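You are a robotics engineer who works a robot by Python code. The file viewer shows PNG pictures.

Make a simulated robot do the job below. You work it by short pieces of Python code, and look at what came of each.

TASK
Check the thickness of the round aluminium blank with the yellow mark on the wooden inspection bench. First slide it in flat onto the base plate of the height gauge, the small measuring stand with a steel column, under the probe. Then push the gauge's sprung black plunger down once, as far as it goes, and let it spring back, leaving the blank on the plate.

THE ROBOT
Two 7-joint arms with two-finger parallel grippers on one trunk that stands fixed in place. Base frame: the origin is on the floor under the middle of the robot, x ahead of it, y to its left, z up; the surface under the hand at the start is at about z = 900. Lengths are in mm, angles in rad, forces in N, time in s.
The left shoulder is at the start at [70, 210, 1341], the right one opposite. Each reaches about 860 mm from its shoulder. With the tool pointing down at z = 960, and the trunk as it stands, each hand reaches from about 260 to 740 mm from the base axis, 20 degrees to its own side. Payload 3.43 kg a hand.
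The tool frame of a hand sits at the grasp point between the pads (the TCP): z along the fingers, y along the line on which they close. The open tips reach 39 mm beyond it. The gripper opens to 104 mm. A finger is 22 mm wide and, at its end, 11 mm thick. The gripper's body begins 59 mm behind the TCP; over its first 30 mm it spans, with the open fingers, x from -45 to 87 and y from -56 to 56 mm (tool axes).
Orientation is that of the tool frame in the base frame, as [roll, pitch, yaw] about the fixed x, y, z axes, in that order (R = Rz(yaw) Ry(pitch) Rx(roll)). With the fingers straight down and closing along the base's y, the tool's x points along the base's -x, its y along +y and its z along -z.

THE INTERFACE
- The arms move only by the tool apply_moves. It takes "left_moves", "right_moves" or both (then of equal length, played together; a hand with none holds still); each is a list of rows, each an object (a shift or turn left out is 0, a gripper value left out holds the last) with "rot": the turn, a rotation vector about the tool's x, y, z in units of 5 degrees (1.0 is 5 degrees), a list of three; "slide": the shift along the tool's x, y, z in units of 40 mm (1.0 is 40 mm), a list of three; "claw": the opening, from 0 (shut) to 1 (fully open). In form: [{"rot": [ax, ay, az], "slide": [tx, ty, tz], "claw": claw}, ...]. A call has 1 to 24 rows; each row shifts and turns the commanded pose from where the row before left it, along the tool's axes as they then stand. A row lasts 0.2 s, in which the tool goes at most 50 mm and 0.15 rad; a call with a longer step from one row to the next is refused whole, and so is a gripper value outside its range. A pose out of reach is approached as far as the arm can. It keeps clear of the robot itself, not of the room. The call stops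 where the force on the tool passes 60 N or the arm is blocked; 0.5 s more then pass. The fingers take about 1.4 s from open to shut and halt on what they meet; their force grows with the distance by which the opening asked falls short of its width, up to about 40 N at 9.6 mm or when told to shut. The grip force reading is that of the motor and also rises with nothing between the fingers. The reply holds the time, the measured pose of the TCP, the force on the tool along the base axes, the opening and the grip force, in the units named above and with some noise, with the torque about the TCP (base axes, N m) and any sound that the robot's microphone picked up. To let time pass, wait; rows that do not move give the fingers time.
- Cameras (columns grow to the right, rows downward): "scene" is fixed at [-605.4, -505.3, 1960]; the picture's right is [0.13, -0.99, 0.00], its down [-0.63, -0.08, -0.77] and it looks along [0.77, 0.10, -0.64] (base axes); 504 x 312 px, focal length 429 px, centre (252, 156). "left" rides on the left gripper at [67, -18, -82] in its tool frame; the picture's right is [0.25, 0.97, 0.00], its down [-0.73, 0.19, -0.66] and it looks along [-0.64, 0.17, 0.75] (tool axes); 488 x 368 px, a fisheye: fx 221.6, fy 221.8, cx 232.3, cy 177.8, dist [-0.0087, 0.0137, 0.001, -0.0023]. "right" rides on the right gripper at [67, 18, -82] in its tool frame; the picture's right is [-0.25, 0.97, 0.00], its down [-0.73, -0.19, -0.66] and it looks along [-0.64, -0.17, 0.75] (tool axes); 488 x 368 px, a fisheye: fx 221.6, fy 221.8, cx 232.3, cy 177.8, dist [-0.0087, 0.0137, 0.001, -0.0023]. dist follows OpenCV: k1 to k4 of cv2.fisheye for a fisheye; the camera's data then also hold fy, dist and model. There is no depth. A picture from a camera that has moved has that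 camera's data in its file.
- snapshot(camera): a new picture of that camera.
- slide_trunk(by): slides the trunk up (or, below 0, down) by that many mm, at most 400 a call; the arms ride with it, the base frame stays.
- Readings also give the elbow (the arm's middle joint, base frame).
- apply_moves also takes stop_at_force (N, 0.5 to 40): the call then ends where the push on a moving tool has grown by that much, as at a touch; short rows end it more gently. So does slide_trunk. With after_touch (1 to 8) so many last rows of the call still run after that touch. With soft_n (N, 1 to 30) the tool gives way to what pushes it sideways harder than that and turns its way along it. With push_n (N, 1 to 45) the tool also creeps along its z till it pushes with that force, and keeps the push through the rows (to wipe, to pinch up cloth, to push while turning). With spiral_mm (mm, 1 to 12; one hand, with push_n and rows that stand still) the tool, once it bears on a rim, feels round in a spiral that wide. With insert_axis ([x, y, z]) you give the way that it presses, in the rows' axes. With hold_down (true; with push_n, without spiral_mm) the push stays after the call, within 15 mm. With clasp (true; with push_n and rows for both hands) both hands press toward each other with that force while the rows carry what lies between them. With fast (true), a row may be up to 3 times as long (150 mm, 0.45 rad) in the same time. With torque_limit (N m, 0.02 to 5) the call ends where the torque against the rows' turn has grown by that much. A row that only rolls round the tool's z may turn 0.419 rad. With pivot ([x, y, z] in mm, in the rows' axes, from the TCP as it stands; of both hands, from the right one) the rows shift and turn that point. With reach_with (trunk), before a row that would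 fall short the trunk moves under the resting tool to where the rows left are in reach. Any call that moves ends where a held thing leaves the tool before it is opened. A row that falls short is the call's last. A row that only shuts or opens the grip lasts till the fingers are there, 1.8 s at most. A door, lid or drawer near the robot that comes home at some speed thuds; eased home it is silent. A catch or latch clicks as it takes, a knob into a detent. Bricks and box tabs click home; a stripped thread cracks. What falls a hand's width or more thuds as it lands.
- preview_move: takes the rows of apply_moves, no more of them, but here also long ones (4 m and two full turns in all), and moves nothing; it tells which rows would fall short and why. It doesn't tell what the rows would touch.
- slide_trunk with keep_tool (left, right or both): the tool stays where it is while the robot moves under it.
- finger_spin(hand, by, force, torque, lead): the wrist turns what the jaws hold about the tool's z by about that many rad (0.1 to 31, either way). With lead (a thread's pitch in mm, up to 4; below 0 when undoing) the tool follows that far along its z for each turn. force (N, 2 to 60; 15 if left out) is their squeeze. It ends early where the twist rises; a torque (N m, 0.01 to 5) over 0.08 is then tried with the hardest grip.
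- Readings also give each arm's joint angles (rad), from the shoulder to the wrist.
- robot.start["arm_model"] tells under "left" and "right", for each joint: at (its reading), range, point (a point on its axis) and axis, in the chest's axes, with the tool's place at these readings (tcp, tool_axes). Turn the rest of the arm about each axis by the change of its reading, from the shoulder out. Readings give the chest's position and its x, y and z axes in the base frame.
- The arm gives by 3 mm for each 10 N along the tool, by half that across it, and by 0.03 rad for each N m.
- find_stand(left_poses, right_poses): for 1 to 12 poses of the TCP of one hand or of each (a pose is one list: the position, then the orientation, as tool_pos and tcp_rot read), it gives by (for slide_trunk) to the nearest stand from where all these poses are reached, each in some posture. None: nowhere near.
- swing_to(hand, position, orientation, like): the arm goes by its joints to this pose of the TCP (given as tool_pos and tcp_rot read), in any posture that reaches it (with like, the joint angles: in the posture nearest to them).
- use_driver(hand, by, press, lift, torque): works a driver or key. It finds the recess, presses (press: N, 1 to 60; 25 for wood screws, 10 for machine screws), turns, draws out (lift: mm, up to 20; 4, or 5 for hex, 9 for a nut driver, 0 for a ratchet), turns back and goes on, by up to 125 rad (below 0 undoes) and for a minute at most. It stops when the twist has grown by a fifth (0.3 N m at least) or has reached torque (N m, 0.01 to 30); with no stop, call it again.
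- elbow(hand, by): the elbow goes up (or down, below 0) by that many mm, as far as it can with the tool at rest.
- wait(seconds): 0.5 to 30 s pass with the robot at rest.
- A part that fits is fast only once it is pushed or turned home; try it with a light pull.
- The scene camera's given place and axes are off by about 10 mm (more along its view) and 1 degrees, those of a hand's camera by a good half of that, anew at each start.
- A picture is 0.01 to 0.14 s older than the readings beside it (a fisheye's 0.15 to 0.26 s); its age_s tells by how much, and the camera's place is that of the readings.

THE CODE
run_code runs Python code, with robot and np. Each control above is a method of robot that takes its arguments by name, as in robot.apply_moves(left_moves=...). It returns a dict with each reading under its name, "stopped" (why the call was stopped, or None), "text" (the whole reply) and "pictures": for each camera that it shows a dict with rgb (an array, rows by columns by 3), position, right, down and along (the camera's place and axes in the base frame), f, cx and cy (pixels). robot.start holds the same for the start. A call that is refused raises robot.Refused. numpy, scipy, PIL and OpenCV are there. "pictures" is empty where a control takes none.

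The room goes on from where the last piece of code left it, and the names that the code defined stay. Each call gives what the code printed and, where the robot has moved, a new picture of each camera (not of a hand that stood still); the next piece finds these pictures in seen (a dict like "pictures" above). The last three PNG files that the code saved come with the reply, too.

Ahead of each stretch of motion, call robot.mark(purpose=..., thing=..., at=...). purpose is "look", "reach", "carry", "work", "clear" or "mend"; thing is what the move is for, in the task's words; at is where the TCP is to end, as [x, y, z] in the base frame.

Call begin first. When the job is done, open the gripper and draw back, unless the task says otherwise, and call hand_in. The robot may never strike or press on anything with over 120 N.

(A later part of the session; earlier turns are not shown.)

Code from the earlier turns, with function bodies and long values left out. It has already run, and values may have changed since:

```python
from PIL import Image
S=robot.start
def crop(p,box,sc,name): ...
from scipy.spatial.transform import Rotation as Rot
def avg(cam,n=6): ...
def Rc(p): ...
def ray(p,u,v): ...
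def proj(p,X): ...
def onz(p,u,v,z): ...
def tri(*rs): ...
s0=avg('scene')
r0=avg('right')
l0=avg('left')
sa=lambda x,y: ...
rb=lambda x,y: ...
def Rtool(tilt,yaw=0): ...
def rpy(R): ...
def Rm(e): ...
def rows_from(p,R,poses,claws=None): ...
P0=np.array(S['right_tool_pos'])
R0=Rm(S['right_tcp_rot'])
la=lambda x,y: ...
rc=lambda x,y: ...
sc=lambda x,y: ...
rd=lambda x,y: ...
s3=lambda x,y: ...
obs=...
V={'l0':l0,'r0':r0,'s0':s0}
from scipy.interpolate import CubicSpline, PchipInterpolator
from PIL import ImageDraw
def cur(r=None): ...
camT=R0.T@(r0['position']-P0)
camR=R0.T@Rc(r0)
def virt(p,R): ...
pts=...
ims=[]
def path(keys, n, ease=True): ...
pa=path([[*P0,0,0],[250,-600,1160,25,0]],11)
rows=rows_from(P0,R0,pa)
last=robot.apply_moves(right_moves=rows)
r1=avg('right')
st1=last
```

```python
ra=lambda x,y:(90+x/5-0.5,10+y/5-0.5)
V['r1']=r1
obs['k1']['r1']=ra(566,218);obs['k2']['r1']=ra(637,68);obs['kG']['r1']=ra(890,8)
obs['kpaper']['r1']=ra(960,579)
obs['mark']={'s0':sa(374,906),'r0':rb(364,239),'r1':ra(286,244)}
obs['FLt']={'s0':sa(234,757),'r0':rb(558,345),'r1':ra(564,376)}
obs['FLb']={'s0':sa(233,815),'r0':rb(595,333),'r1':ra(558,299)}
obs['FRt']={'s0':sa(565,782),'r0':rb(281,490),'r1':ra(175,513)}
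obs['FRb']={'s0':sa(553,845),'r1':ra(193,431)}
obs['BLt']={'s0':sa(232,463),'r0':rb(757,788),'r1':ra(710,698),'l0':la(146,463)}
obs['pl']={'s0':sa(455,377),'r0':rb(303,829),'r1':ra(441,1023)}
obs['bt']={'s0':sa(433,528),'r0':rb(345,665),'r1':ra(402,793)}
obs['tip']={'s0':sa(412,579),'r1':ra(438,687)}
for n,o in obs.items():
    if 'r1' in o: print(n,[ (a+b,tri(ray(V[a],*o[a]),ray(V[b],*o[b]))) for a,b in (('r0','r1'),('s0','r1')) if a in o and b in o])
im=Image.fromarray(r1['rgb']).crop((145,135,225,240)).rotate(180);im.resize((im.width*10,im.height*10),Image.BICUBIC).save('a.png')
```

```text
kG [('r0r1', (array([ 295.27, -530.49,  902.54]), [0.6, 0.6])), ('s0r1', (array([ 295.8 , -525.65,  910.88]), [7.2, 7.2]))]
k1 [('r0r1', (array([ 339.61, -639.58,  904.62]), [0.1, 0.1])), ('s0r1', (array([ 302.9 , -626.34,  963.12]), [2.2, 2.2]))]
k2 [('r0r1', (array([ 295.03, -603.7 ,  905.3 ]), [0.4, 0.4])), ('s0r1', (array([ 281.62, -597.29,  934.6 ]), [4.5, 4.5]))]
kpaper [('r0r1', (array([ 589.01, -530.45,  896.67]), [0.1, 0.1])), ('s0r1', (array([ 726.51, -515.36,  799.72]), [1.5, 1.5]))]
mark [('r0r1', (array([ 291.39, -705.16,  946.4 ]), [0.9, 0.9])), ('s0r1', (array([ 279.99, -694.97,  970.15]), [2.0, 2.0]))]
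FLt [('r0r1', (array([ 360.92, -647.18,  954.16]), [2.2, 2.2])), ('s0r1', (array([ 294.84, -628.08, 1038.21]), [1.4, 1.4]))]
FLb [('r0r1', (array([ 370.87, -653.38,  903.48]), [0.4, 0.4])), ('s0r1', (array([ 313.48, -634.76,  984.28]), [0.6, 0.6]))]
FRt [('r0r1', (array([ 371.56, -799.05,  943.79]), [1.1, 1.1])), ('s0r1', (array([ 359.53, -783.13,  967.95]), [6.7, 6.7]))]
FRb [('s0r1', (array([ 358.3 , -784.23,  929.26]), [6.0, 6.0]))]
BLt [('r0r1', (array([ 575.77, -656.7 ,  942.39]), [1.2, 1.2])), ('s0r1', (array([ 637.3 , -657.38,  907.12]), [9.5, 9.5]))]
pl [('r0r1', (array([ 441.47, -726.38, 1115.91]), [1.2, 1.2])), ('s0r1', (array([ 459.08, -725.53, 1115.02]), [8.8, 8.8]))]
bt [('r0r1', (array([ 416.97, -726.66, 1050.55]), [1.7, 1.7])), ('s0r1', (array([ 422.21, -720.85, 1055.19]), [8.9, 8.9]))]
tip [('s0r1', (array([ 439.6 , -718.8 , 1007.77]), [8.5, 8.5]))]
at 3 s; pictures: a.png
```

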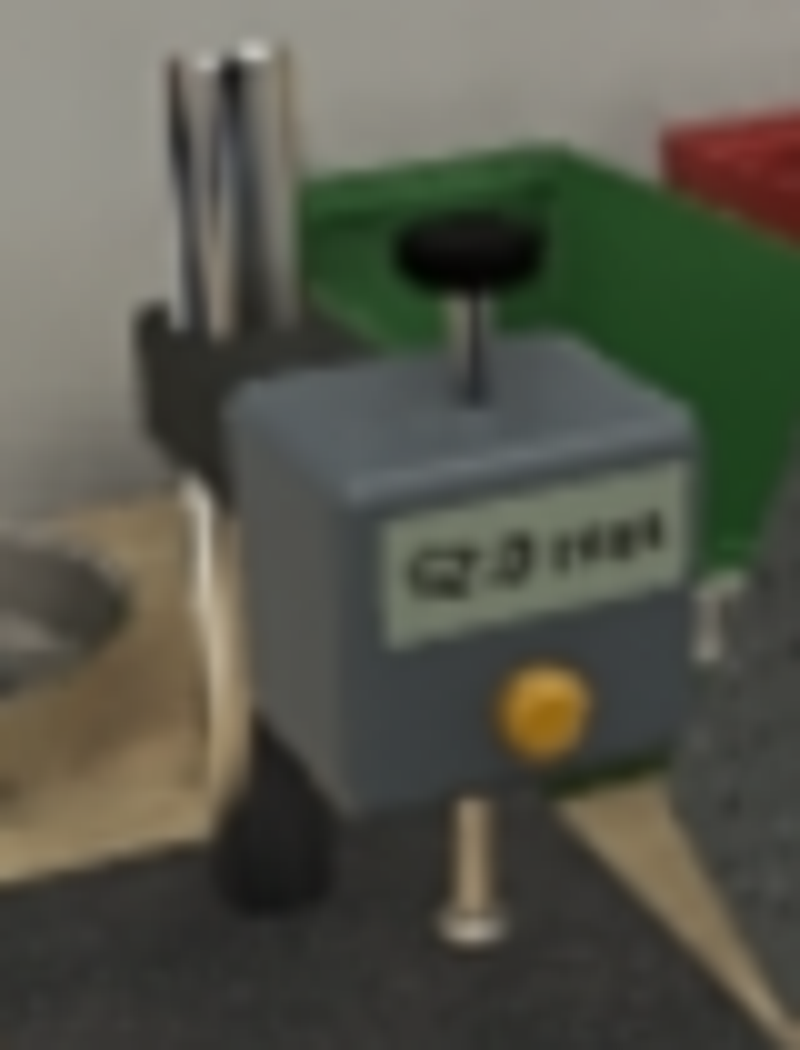

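```python
cmd=(np.array([250,-600,1160.]),Rtool(25))
pa=path([[250,-600,1160,25,0],[212,-675,1075,45,0],[202,-711,1003,58,0]],9)
rows=rows_from(*cmd,pa)
print([(round(np.linalg.norm(r['slide'])*40),round(np.linalg.norm(r['rot'])*5,1)) for r in rows])
pv=robot.preview_move(right_moves=rows);print(pv['text'])
if 'every row' in pv['text']:
    robot.mark(purpose='reach',thing='round aluminium blank with the yellow mark',at=[268,-711,941])
    last=robot.apply_moves(right_moves=rows); cmd=pa[-1]
    print(last['text'])
    r2=avg('right');s2=avg('scene'); st2=last
    crop(r2,(140,30,330,260),5,'a.png')
```

```text
[(12, np.float64(2.0)), (20, np.float64(3.2)), (26, np.float64(4.2)), (29, np.float64(4.8)), (30, np.float64(5.0)), (28, np.float64(4.7)), (25, np.float64(4.1)), (20, np.float64(3.1)), (12, np.float64(1.9))]
every row is in reach
time_s: 5.7
left_tool_pos: [376.9, -19.2, 1413.5]
left_tcp_rot: [3.141, -0.003, 3.142]
left_wrist_force: [-0.4, -0.5, 0.7]
left_wrist_torque: [0.02, -0.02, -0.03]
left_gripper_width: 103.8
left_grip_force: 0.0
left_joint angles: [2.829, 0.026, -2.124, 1.714, -0.782, 1.175, -2.89]
left_elbow: [193.0, 194.3, 1674.1]
right_tool_pos: [200.4, -709.3, 1006.1]
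right_tcp_rot: [3.138, 1.015, 3.14]
right_wrist_force: [-0.5, 0.0, -0.2]
right_wrist_torque: [0.01, 0.03, 0.0]
right_gripper_width: 104.3
right_grip_force: 0.1
right_joint angles: [1.77, 2.21, -2.283, 1.349, -0.175, 0.67, 1.056]
right_elbow: [-116.1, -505.7, 1285.0]
right joints allow a turn about the tool's z of: [2.618, -4.363]
trunk travel left (down, up): [-836.0, 104.0]
chest position: [1.9, -3.9, 1342.1]
chest axes: [[1.0, 0.0, -0.001], [0.0, 1.0, 0.0028], [0.001, -0.0028, 1.0]]
at 6 s; pictures: scene, right, a.png
```

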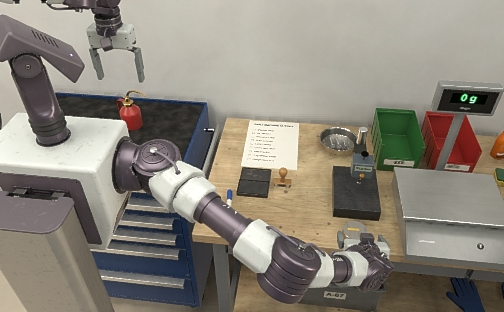

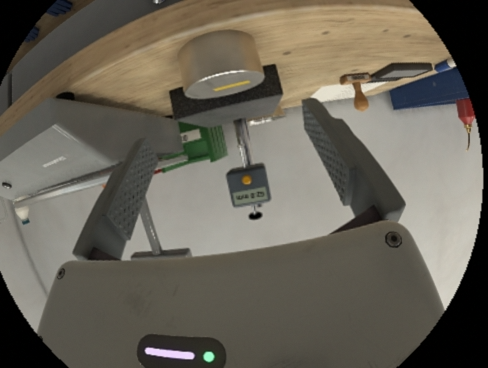

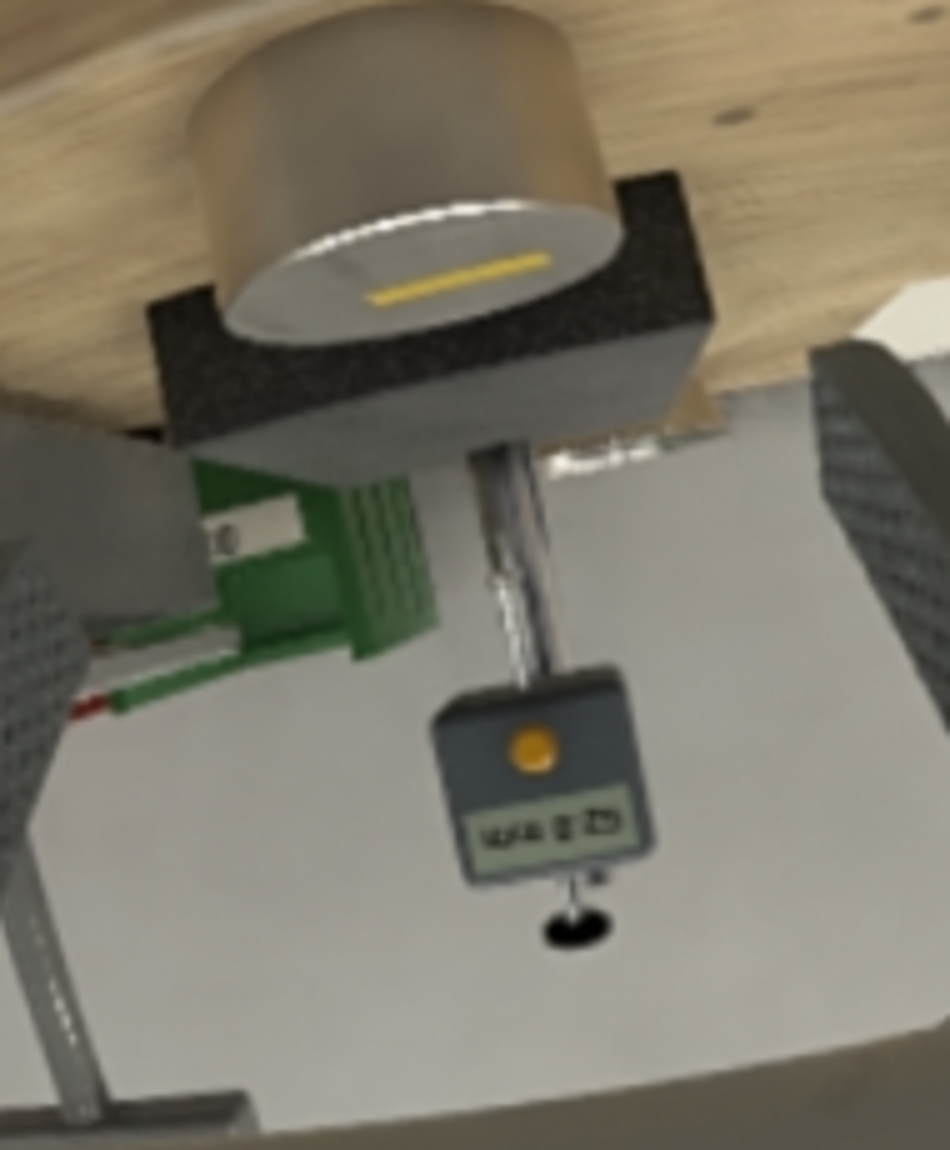

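```python
from scipy.optimize import least_squares
re=lambda x,y:(140+x/5-0.5,30+y/5-0.5)
V['r2']=r2
for n,q in {'k1':(734,117),'k2':(927,15),'mark':(459,279),'FLb':(677,169),'FLt':(716,319),'FRb':(146,306),'FRt':(174,447),'BLt':(665,424),'pl':(577,929),'bt':(533,749),'tip':(503,578),'kpaper':(916,281)}.items(): obs[n]['r2']=re(*q)
obs['FLt'].pop('r0',None)
rim={'r1':[ra(*q) for q in [(137,230),(150,180),(200,143),(262,131),(322,143),(372,180),(393,235),(375,290),(330,330),(270,344),(205,328),(158,288)]],
     'r2':[re(*q) for q in [(225,322),(255,285),(320,247),(400,218),(480,206),(560,207),(622,235),(590,272),(520,303),(430,331),(340,345),(270,343)]],
     'r0':[rb(*q) for q in [(268,236),(436,236),(348,144),(356,328)]]}
botrim={'r2':[re(*q) for q in [(192,115),(250,55),(340,15),(440,2),(530,12)]],'r1':[ra(*q) for q in [(215,90),(280,70),(350,88)]]}
def corr(p,d):
    q=dict(p); M=Rc(p); q['position']=p['position']+M@d[:3]; M=M@Rot.from_rotvec(np.radians(d[3:6])).as_matrix()
    q['right'],q['down'],q['along']=M.T; return q
def BA(extra=None):
    names=list(obs); rv=[k for k in V if k[0]=='r']
    X0=[tri(*[ray(V[k],*o) for k,o in obs[n].items()])[0] for n in names]
    x0=np.r_[np.zeros(18),902,943,289,-711,945,37,np.zeros(6*len(rv)),np.ravel(X0)]
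    def un(x):
        W={}
        for k in V:
            d={'r':x[0:6],'l':x[6:12],'s':x[12:18]}[k[0]]
            if k[0]=='r': i=rv.index(k); d=d+x[24+6*i:30+6*i]
            W[k]=corr(V[k],d)
        return W,dict(zip(names,x[24+6*len(rv):].reshape(-1,3)))
    def f(x):
        W,X=un(x); r=[x[0:3]/3,x[3:6]/.5,x[6:9]/3,x[9:12]/.5,x[12:15]/12,x[15:18]/1]
        r.append((x[24:24+6*len(rv)].reshape(-1,6)/np.array([.7,.7,.7,.1,.1,.1])).ravel())
        for n in names:
            for k,o in obs[n].items(): r.append((proj(W[k],X[n])[0]-o)/0.5)
            if n[0]=='k' or n in('FLb','FRb'): r.append([(X[n][2]-x[18])/.5])
            if n in('FLt','FRt','BLt'): r.append([(X[n][2]-x[19])/.5])
        r.append((X['pl'][:2]-X['tip'][:2])/.5); r.append((X['FLt'][:2]-X['FLb'][:2])/.5); r.append((X['FRt'][:2]-X['FRb'][:2])/.5)
        r.append([(X['mark'][2]-x[22])/.5])
        for k in rim: r.append([(np.linalg.norm(onz(W[k],*o,x[22])[:2]-x[20:22])-x[23])/1.2 for o in rim[k]])
        for k in botrim: r.append([(np.linalg.norm(onz(W[k],*o,x[18])[:2]-x[20:22])-x[23])/1.5 for o in botrim[k]])
        if extra: r.append(extra(x,W,X))
        return np.concatenate(r)
    s=least_squares(f,x0,loss='soft_l1'); W,X=un(s.x)
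    sd=np.sqrt(np.diag(np.linalg.inv(s.jac.T@s.jac)))
    print('rms',np.sqrt(np.mean(s.fun**2)),'cams',s.x[:18].reshape(3,6),'\nbench,plate,blank xy,top,r',s.x[18:24],sd[18:24])
    for i,n in enumerate(names):
        if n[0]!='k': print(n,X[n],sd[24+6*len(rv)+3*i:][:3])
    return s.x,W,X
xs,W,X=BA()
# finger tips overlay
p,R=cur()
im=Image.fromarray(r2['rgb']).crop((100,70,360,200)).resize((1560,780),Image.BICUBIC);d=ImageDraw.Draw(im)
for cam,c in ((r2,'red'),(W['r2'],'cyan')):
    for sy in(-1,1):
        for xx in (-11,0,11):
          for zz in (39,0):
            u,v=proj(cam,p+R@np.array([xx,sy*52,zz]))[0];u=(u+.5-100)*6;v=(v+.5-70)*6;d.ellipse([u-3,v-3,u+3,v+3],fill=c)
im.save('a.png')
```

```text
rms 0.556181683027857 cams [[ 0.94  3.04 -5.46  0.29  0.77 -0.06]
 [-0.85 -1.04  7.45 -0.15  0.61  0.4 ]
 [ 8.42 -5.42 -2.36 -0.76 -0.2   0.16]] 
bench,plate,blank xy,top,r [ 898.87  941.25  291.22 -711.05  938.2    37.7 ] [2.17 2.18 2.19 3.05 2.15 0.33]
mark [ 294.25 -705.15  938.23] [2.26 3.04 2.17]
FLt [ 373.13 -647.92  941.23] [2.13 3.1  2.18]
FLb [ 373.16 -648.12  898.96] [2.14 3.11 2.2 ]
FRt [ 374.45 -796.28  941.07] [2.38 3.3  2.17]
FRb [ 374.36 -796.4   898.87] [2.39 3.3  2.17]
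BLt [ 578.61 -648.62  941.47] [2.45 3.58 2.22]
pl [ 445.01 -722.38 1116.65] [2.04 3.29 2.09]
bt [ 420.94 -722.67 1049.19] [2.1  3.26 2.13]
tip [ 444.98 -722.34  996.  ] [2.06 3.29 2.14]
at 6 s; pictures: a.png
```

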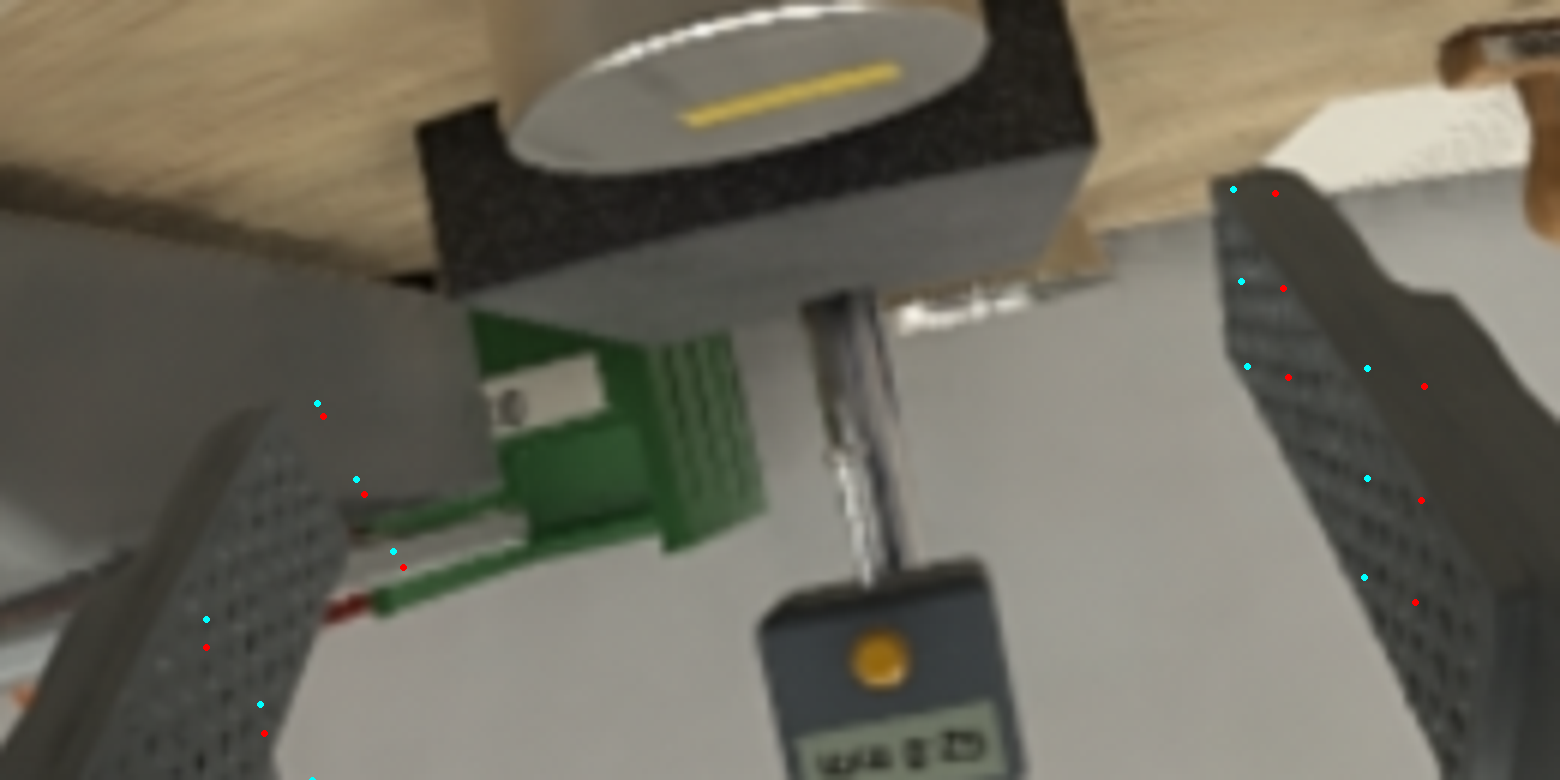

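```python
rf=lambda x,y:(100+x/6-.5,70+y/6-.5)
ft=[([11,52.1,39],rf(1212,180)),([-11,52.1,39],rf(1226,353)),([11,-52.1,39],(145.7,137.2)),([-11,-52.1,39],(157.5,159.5))]
p2,R2=cur(st2)
# tool pose implied by the averaged camera data
Ts=[(cur(s)[1].T@(v['position']-cur(s)[0]),cur(s)[1].T@Rc(v)) for s,v in((S,S['pictures']['right']),(st1,r1),(st2,r2))]
print([t[0] for t in Ts])
def extra(x,W,X):
    c=corr(r2,x[:6])
    return np.concatenate([(proj(c,p2+R2@np.array(a))[0]-b)/1.0 for a,b in ft])
xs,W,X=BA(extra); print(extra(xs,W,X))
print('head', [tri(ray(W['r1'],*ra(*a)),ray(W['r2'],*re(*b))) for a,b in [((502,742),(622,682)),((503,908),(658,852)),((328,935),(470,888))]])
```

```text
[array([ 68.26,  16.69, -83.27]), array([ 67.08,  17.88, -81.74]), array([ 67.48,  16.83, -83.19])]
rms 0.596289433799148 cams [[ 4.82  3.12 -2.44  0.25  0.68 -0.12]
 [-1.06 -1.01 10.93 -0.17  0.54  0.34]
 [ 6.4  -7.51  5.5  -0.78 -0.17  0.15]] 
bench,plate,blank xy,top,r [ 900.21  942.41  293.95 -707.9   939.42   37.54] [1.16 1.2  1.36 0.98 1.01 0.31]
mark [ 296.96 -702.01  939.45] [1.5  0.96 1.06]
FLt [ 375.48 -645.15  942.38] [1.55 1.11 1.18]
FLb [ 375.52 -645.37  900.3 ] [1.55 1.13 1.23]
FRt [ 376.83 -792.96  942.23] [1.82 1.37 1.2 ]
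FRb [ 376.74 -793.1   900.22] [1.84 1.38 1.21]
BLt [ 580.02 -646.07  942.61] [2.25 1.82 1.29]
pl [ 447.04 -719.18 1116.98] [1.59 1.32 1.14]
bt [ 423.03 -719.48 1049.87] [1.63 1.29 1.16]
tip [ 447.   -719.2   996.93] [1.63 1.33 1.3 ]
[-0.57 -0.56 -0.07  0.95  0.07 -1.18  1.31  1.37]
head [(array([ 430.75, -688.73, 1035.71]), [0.2, 0.2]), (array([ 429.6 , -688.73, 1091.05]), [1.0, 1.0]), (array([ 427.68, -748.24, 1090.23]), [0.4, 0.4])]
at 6 s; pictures: none, as the robot has not moved
```

```python
def now(n=4):
    rs=[robot.snapshot(camera='right') for _ in range(n)]
    if 'right_tool_pos' not in rs[0]: return cur()
    return np.mean([r['right_tool_pos'] for r in rs],0),Rot.from_matrix([Rm(r['right_tcp_rot']) for r in rs]).mean().as_matrix()
def brief(r):
    print({k:r[k] for k in r if k not in('text','pictures') and not k.startswith(('left','chest','trunk'))})
p,R=now();print(p,rpy(R))
pa=path([[*p,58,0],[240,-708,962,58,0],[273,-708,938,58,0]],8)
rows=rows_from(p,R,pa)
pv=robot.preview_move(right_moves=rows);print(pv['text'])
if 'every row' in pv['text']:
    robot.mark(purpose='reach',thing='round aluminium blank with the yellow mark',at=[273,-708,938])
    last=robot.apply_moves(right_moves=rows); brief(last)
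    r3=avg('right');s3v=avg('scene'); st3=last
    crop(r3,(80,30,380,270),4,'a.png');crop(s3v,(310,150,410,290),7,'b.png')
```

```text
[ 200.4 -709.3 1006.1] [np.float64(3.138), np.float64(1.0150000000000001), np.float64(3.1399999999999997)]
every row is in reach
{'stopped': None, 'time_s': 7.8, 'right_tool_pos': [274.1, -708.8, 937.0], 'right_tcp_rot': [3.135, 1.012, 3.138], 'right_wrist_force': [0.2, -0.1, -0.3], 'right_wrist_torque': [-0.01, 0.01, -0.01], 'right_gripper_width': 104.3, 'right_grip_force': 0.0, 'right_joint angles': [2.244, 2.149, -2.539, 1.15, -0.372, 0.581, 0.867], 'right_elbow': [-55.8, -514.9, 1207.6], "right joints allow a turn about the tool's z of": [2.967, -3.84]}
at 8 s; pictures: scene, right, a.png, b.png
```

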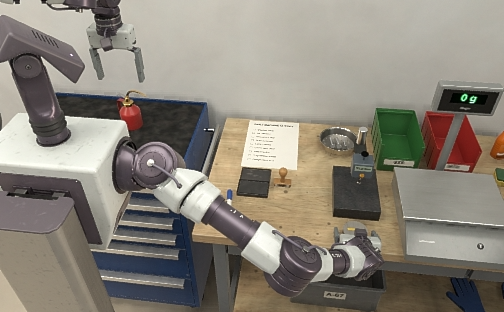

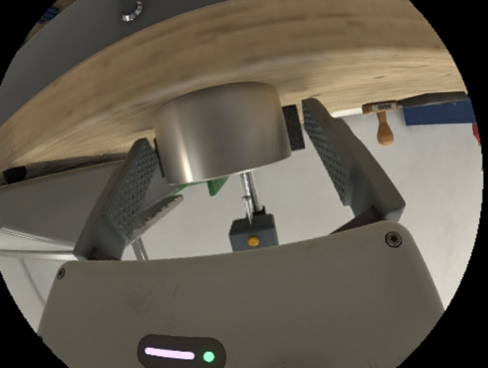

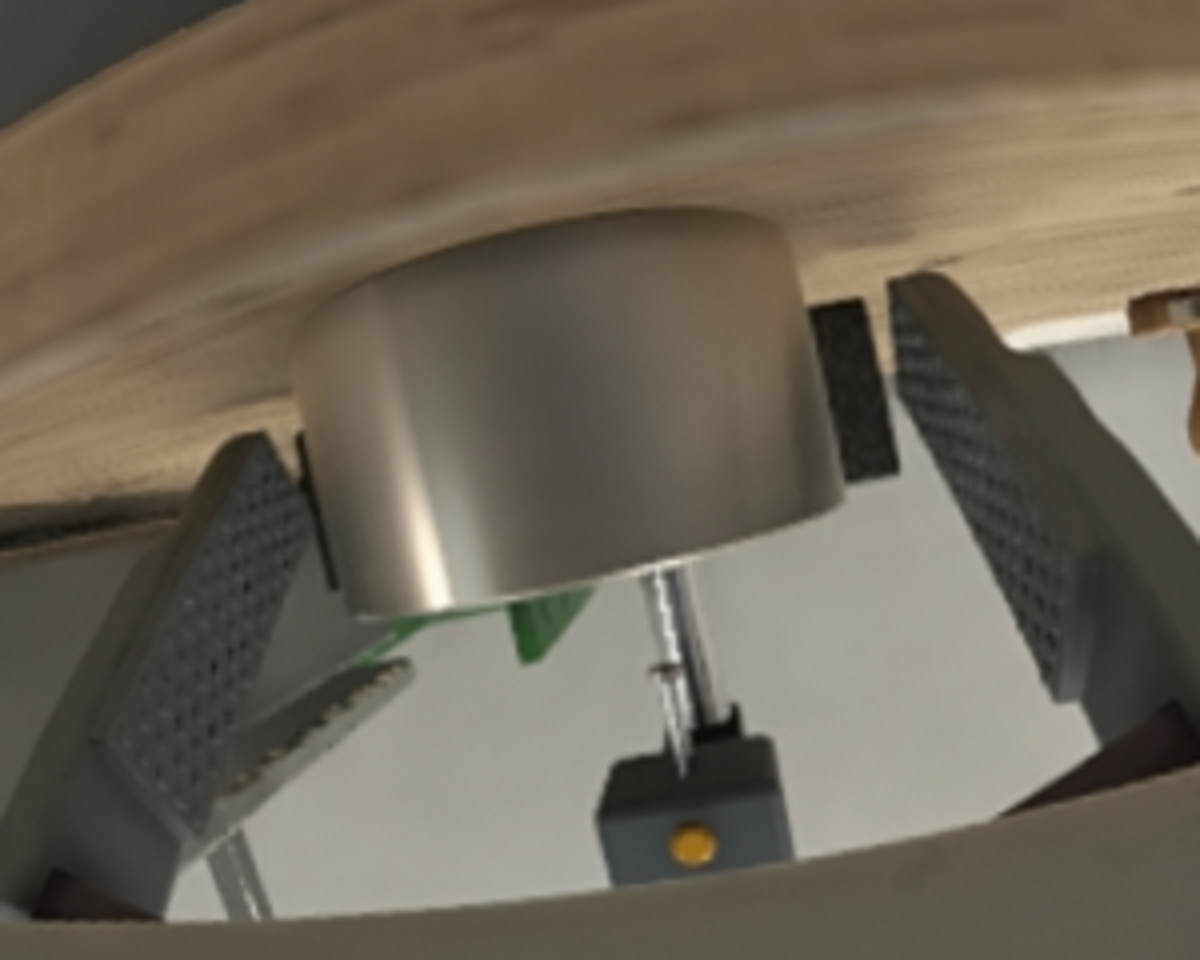

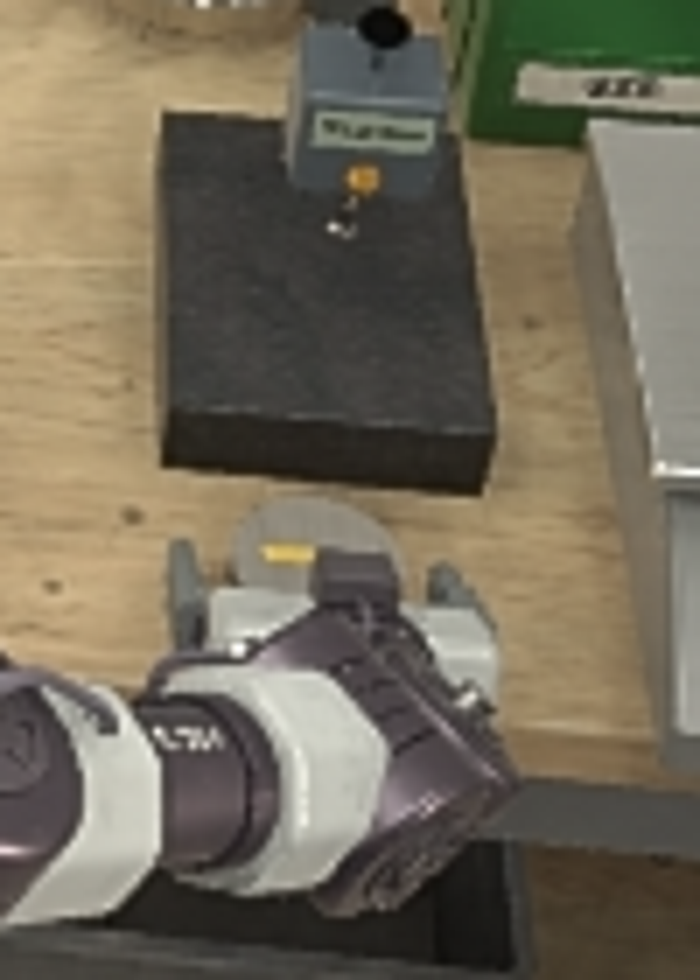

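```python
rg=lambda x,y:(80+x/4-.5,30+y/4-.5)
V['r3']=r3
for n,q in {'FLb':(861,297),'FLt':(900,471),'FRb':(295,434),'FRt':(330,589),'bt':(693,845),'tip':(665,668)}.items(): obs[n]['r3']=rg(*q)
botrim['r3']=[rg(*q) for q in [(360,285),(450,246),(560,217),(660,207),(740,210)]]
xs,W,X=BA(extra)
def overlay(cam,box,sc,cyl,name,extra_pts=()):
    im=Image.fromarray(cam['rgb']).crop(box);im=im.resize((im.width*sc,im.height*sc),Image.BICUBIC);d=ImageDraw.Draw(im)
    a=np.linspace(0,2*np.pi,60);P=list(extra_pts)
    for cx,cy,z,r in cyl: P+=list(np.c_[cx+r*np.cos(a),cy+r*np.sin(a),z+0*a])
    for u,v in proj(cam,np.array(P)):
        u=(u+.5-box[0])*sc;v=(v+.5-box[1])*sc;d.ellipse([u-2,v-2,u+2,v+2],fill='red')
    im.save(name)
overlay(W['r3'],(80,30,380,270),4,[(xs[20],xs[21],z,xs[23]) for z in (xs[18],xs[22])],'a.png',[X['tip'],X['bt']])
```

```text
rms 0.6036643613433907 cams [[ 4.82  2.89 -2.6   0.12  0.68 -0.12]
 [-0.91 -0.72 10.54 -0.26  0.58  0.3 ]
 [ 6.03 -6.96  4.43 -0.73 -0.15  0.14]] 
bench,plate,blank xy,top,r [ 899.78  942.13  294.92 -708.28  938.99   37.64] [0.93 0.97 1.26 0.82 0.87 0.31]
mark [ 297.93 -702.41  939.02] [1.41 0.83 0.93]
FLt [ 376.73 -645.71  942.1 ] [1.41 0.91 0.93]
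FLb [ 376.81 -646.03  899.73] [1.41 0.94 0.98]
FRt [ 378.   -793.64  941.95] [1.56 1.09 0.95]
FRb [ 377.97 -793.71  899.83] [1.59 1.1  0.98]
BLt [ 581.81 -646.5   942.35] [2.05 1.59 1.09]
pl [ 448.51 -719.71 1117.08] [1.49 1.12 1.06]
bt [ 424.37 -719.83 1049.64] [1.41 1.06 0.98]
tip [ 448.57 -719.69  996.24] [1.51 1.09 1.09]
at 8 s; pictures: a.png
```

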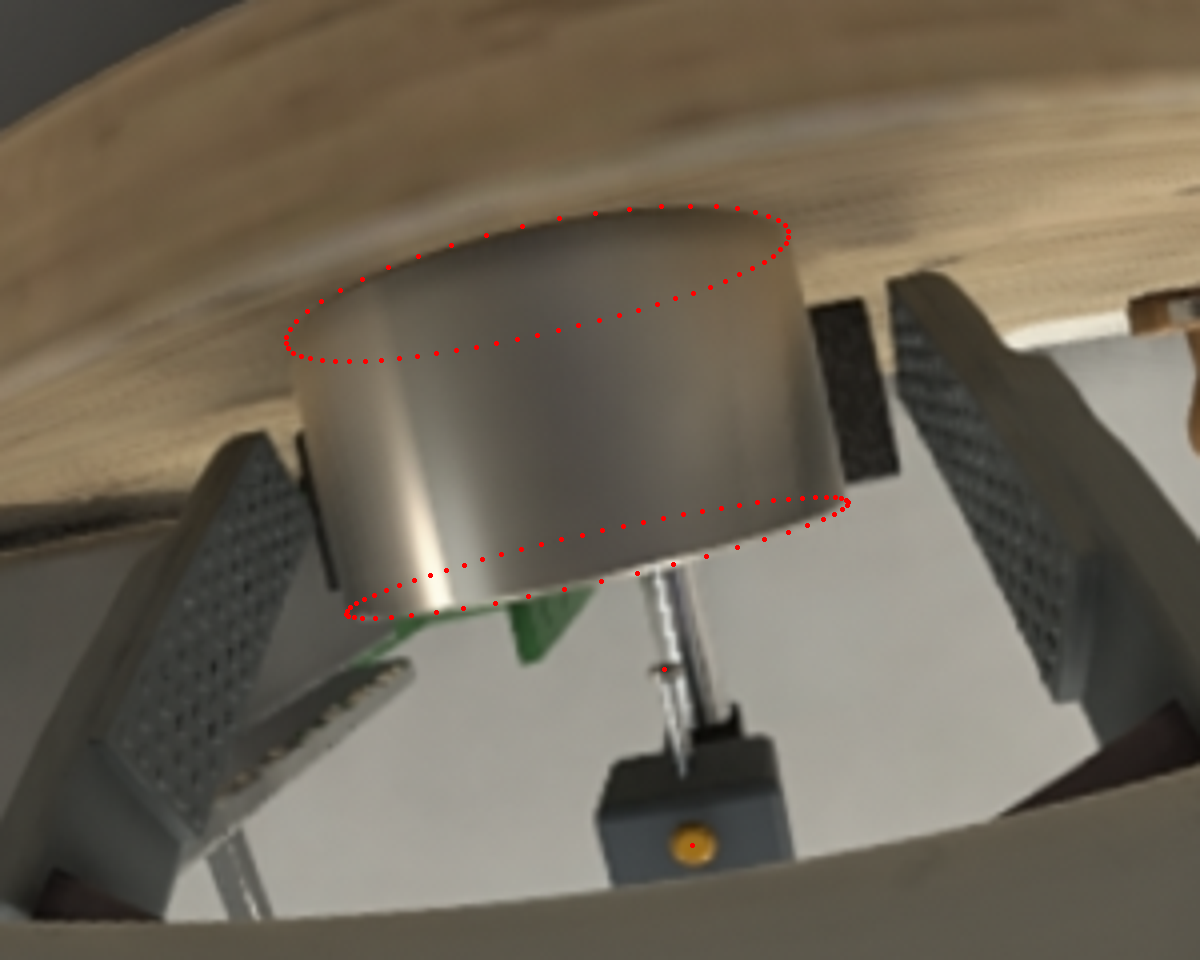

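```python
def rel(d,R,claw=None):
    r={'slide':[float(x) for x in R.T@np.array(d,float)/40]}
    if claw is not None:r['claw']=claw
    return r
p,R=cur()
robot.mark(purpose='reach',thing='round aluminium blank with the yellow mark',at=[273,-708,940])
last=robot.apply_moves(right_moves=[rel([-1,0.4,3],R,0.85),{'claw':0.0}]); brief(last)
r4=avg('right'); st4=last
overlay(corr(r4,xs[:6]),(80,30,380,270),4,[(xs[20],xs[21],z,xs[23]) for z in (xs[18],xs[22])],'a.png',[X['tip'],X['bt']])
```

```text
{'stopped': None, 'time_s': 9.1, 'right_tool_pos': [271.6, -707.6, 940.7], 'right_tcp_rot': [-3.137, 1.01, -3.138], 'right_wrist_force': [-1.7, 1.1, 0.5], 'right_wrist_torque': [0.0, 0.01, 0.03], 'right_gripper_width': 76.0, 'right_grip_force': 39.1, 'right_joint angles': [2.227, 2.15, -2.524, 1.164, -0.374, 0.572, 0.869], 'right_elbow': [-58.4, -513.7, 1210.9], "right joints allow a turn about the tool's z of": [2.967, -3.84]}
at 9 s; pictures: scene, right, a.png
```

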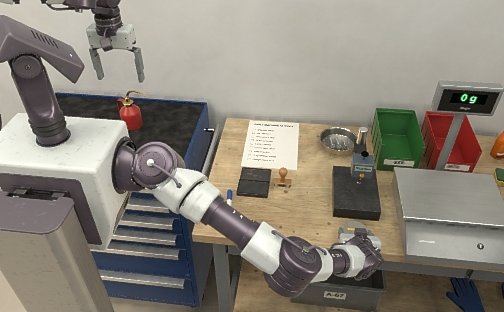

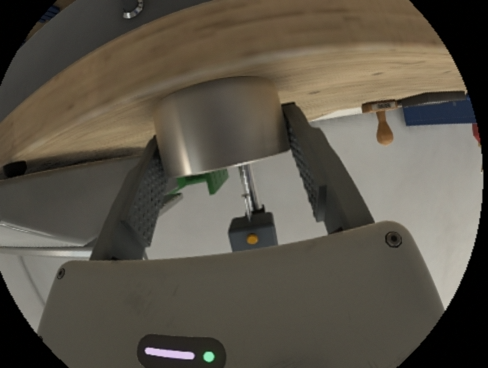

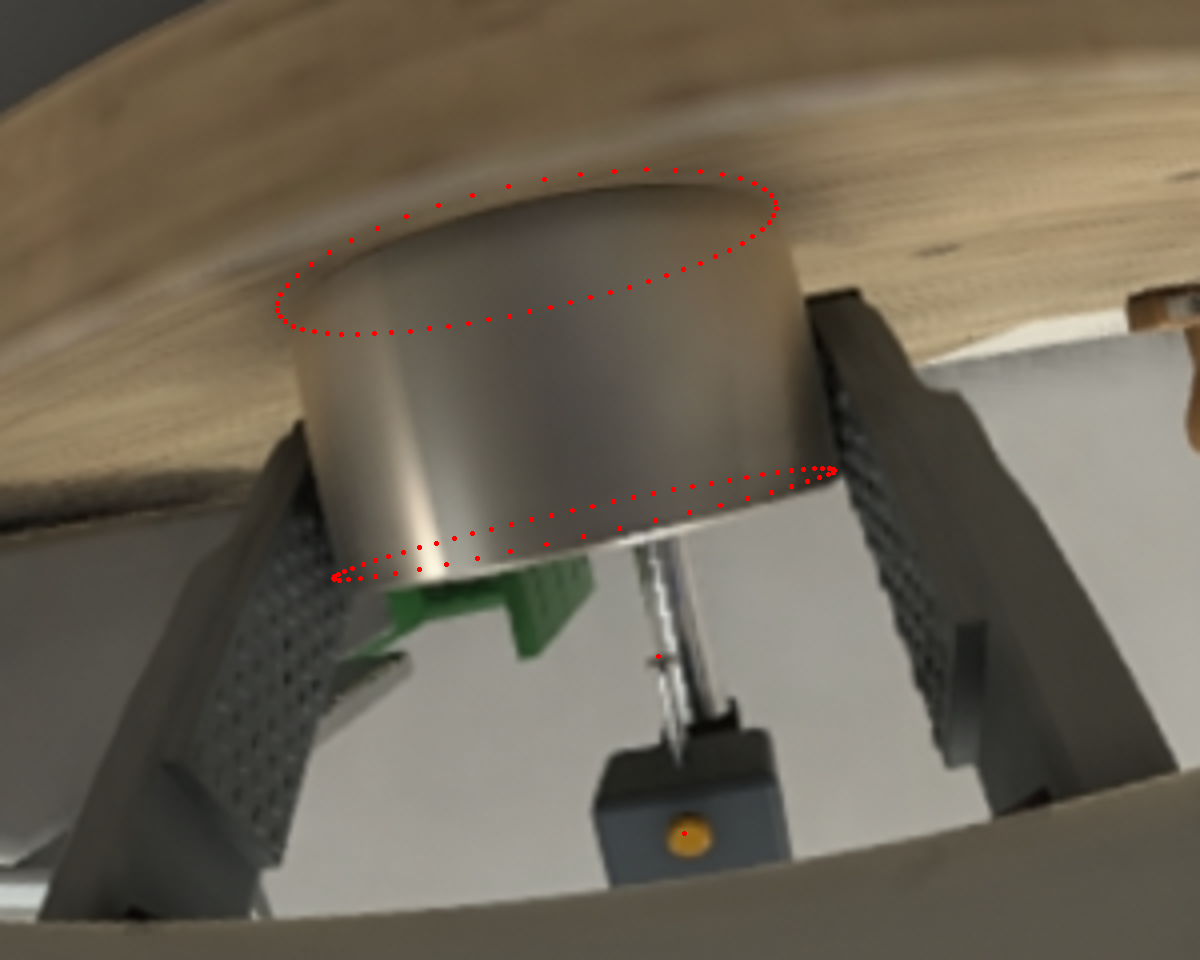

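```python
p,R=cur()
c0=np.array([272.5,-708,940.]);Rg=Rtool(58)
pa=path([[*c0,58,0],[282,-710,983,58,0],[320,-716,997,58,0],[374,-719.7,988,58,0]],11)
rows=rows_from(c0,Rg,pa)
print(np.array([q for q,_ in pa]))
pv=robot.preview_move(right_moves=rows);print(pv['text'])
if 'every row' in pv['text']:
    robot.mark(purpose='carry',thing='round aluminium blank with the yellow mark',at=[425.5,-719.7,982.5])
    last=robot.apply_moves(right_moves=rows); brief(last)
    r5=avg('right'); st5=last
    p,R=cur()
    overlay(corr(r5,xs[:6]),(80,30,380,270),4,[(p[0]+22.5,p[1],p[2]-40+z,xs[23]) for z in (0,39)],'a.png',[X['tip'],X['bt'],X['FLt'],X['FRt'],X['FLb'],X['FRb']])
```

```text
[[ 272.75 -708.06  948.02]
 [ 274.06 -708.35  959.62]
 [ 277.14 -709.01  972.52]
 [ 282.11 -710.02  983.15]
 [ 294.49 -712.29  991.23]
 [ 313.48 -715.24  996.51]
 [ 330.06 -716.96  996.88]
 [ 344.99 -718.23  995.82]
 [ 357.78 -719.07  993.52]
 [ 367.63 -719.52  990.57]
 [ 374.   -719.7   988.  ]]
every row is in reach
{'stopped': None, 'time_s': 12.3, 'right_tool_pos': [375.2, -721.2, 988.6], 'right_tcp_rot': [3.138, 1.007, 3.138], 'right_wrist_force': [-0.2, -0.5, -4.2], 'right_wrist_torque': [0.01, 0.12, -0.01], 'right_gripper_width': 76.0, 'right_grip_force': 37.7, 'right_joint angles': [2.525, 2.037, -2.541, 1.115, -0.606, 0.407, 0.852], 'right_elbow': [7.4, -534.3, 1209.1], "right joints allow a turn about the tool's z of": [2.618, -3.84]}
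at 12 s; pictures: scene, right, a.png
```

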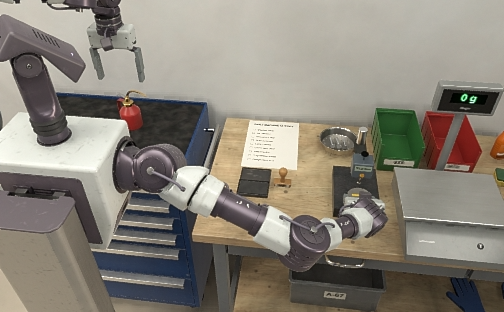

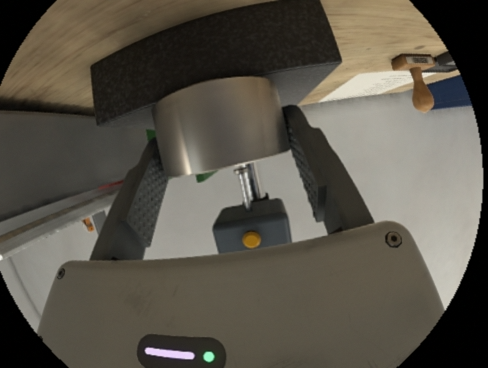

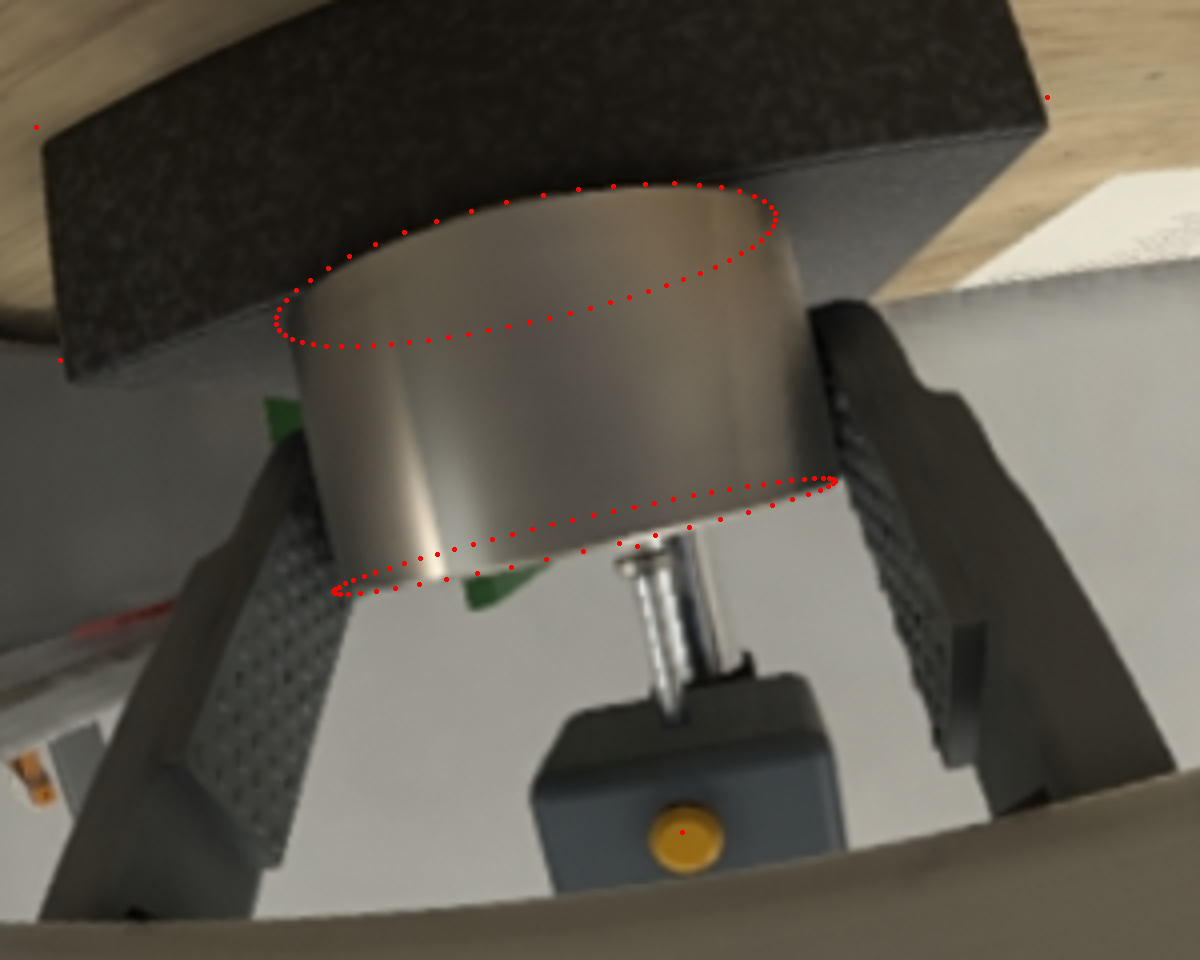

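```python
robot.mark(purpose='carry',thing='round aluminium blank with the yellow mark',at=[425.5,-719.7,982.5])
last=robot.apply_moves(right_moves=[rel([1,0,-1],Rg) for _ in range(9)],stop_at_force=3.0); brief(last)
r6=avg('right'); st6=last
p,R=cur()
overlay(corr(r6,xs[:6]),(80,30,380,270),4,[(p[0]+22.5,p[1],p[2]-40+z,xs[23]) for z in (0,39)],'a.png',[X['tip'],X['bt'],X['FLt'],X['FRt'],X['FLb'],X['FRb']])
```

```text
{'stopped': "stopped in row 6 (right hand): the force on the tool changed by as much as was asked; the commanded pose now lies on the row's line, as far along as the tool got", 'time_s': 14.0, 'right_tool_pos': [378.6, -718.6, 986.2], 'right_tcp_rot': [-3.139, 1.01, -3.139], 'right_wrist_force': [0.8, 0.1, -1.3], 'right_wrist_torque': [0.0, 0.06, 0.02], 'right_gripper_width': 76.0, 'right_grip_force': 38.4, 'right_joint angles': [2.58, 2.049, -2.543, 1.094, -0.649, 0.391, 0.806], 'right_elbow': [10.3, -534.2, 1201.1], "right joints allow a turn about the tool's z of": [2.618, -3.84], 'stopped in row 6 (right hand)': "the force on the tool changed by as much as was asked; the commanded pose now lies on the row's line, as far along as the tool got"}
at 14 s; pictures: scene, right, a.png
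```

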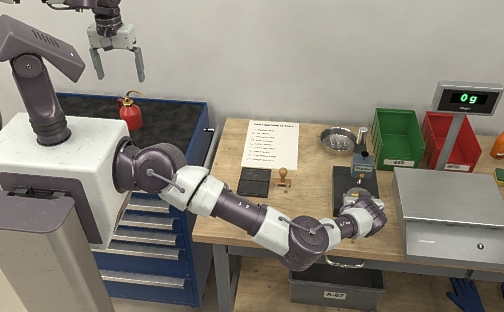

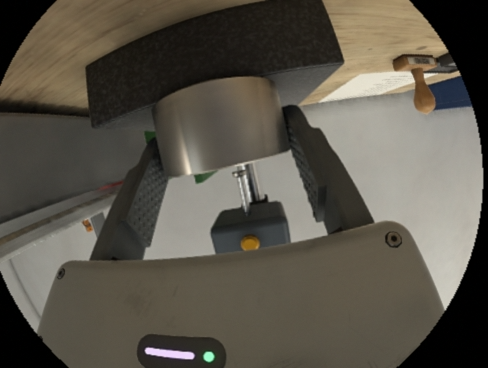

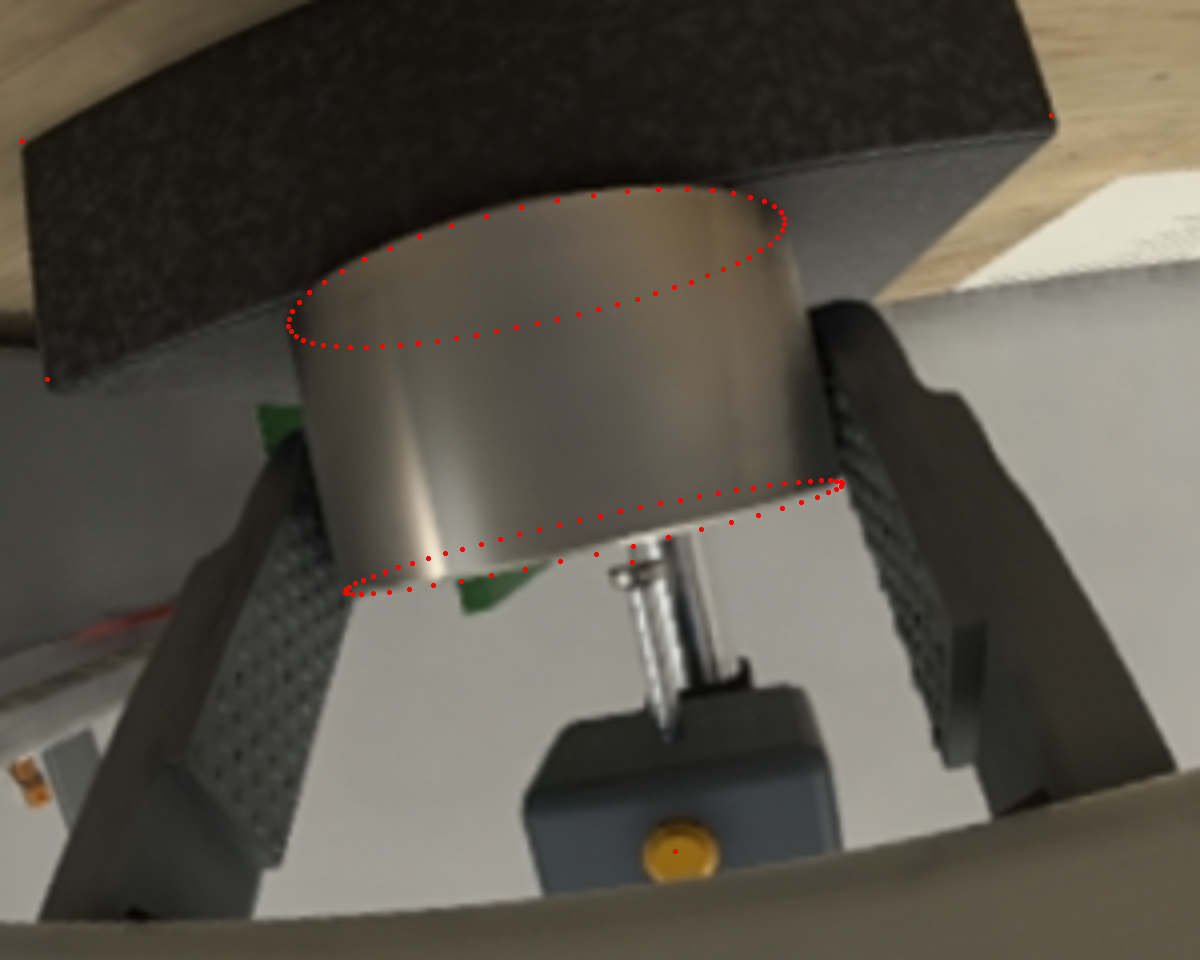

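```python
p,R=cur()
robot.mark(purpose='carry',thing='round aluminium blank with the yellow mark',at=[425.5,-719.7,986])
D=np.array([425.5-p[0],-1.0,0])
last=robot.apply_moves(right_moves=[rel(D/10,Rg) for _ in range(10)],stop_at_force=10.0); brief(last)
r7=avg('right'); st7=last; s7=avg('scene')
p,R=cur()
overlay(corr(r7,xs[:6]),(40,0,400,280),3,[(p[0]+22.5,p[1],p[2]-40+z,xs[23]) for z in (0,39)],'a.png',[X['tip'],X['bt'],X['FLt'],X['FRt'],X['FLb'],X['FRb']])
crop(s7,(310,130,410,250),7,'b.png')
```

```text
{'stopped': None, 'time_s': 16.3, 'right_tool_pos': [417.1, -721.8, 986.0], 'right_tcp_rot': [-3.139, 1.01, 3.14], 'right_wrist_force': [-1.2, -0.4, 0.2], 'right_wrist_torque': [-0.1, 0.12, -0.06], 'right_gripper_width': 76.0, 'right_grip_force': 38.4, 'right_joint angles': [2.948, 2.1, -2.543, 0.916, -0.925, 0.222, 0.55], 'right_elbow': [60.6, -524.3, 1176.3], 'right hand out of reach, approached as far as the arm can': 'row 9 (row 9: joint 1, 3 at its end (1 is at the shoulder); short by 3.0 mm and 0.0 rad)', "right joints allow a turn about the tool's z of": [2.443, -3.491]}
at 16 s; pictures: scene, right, a.png, b.png
```

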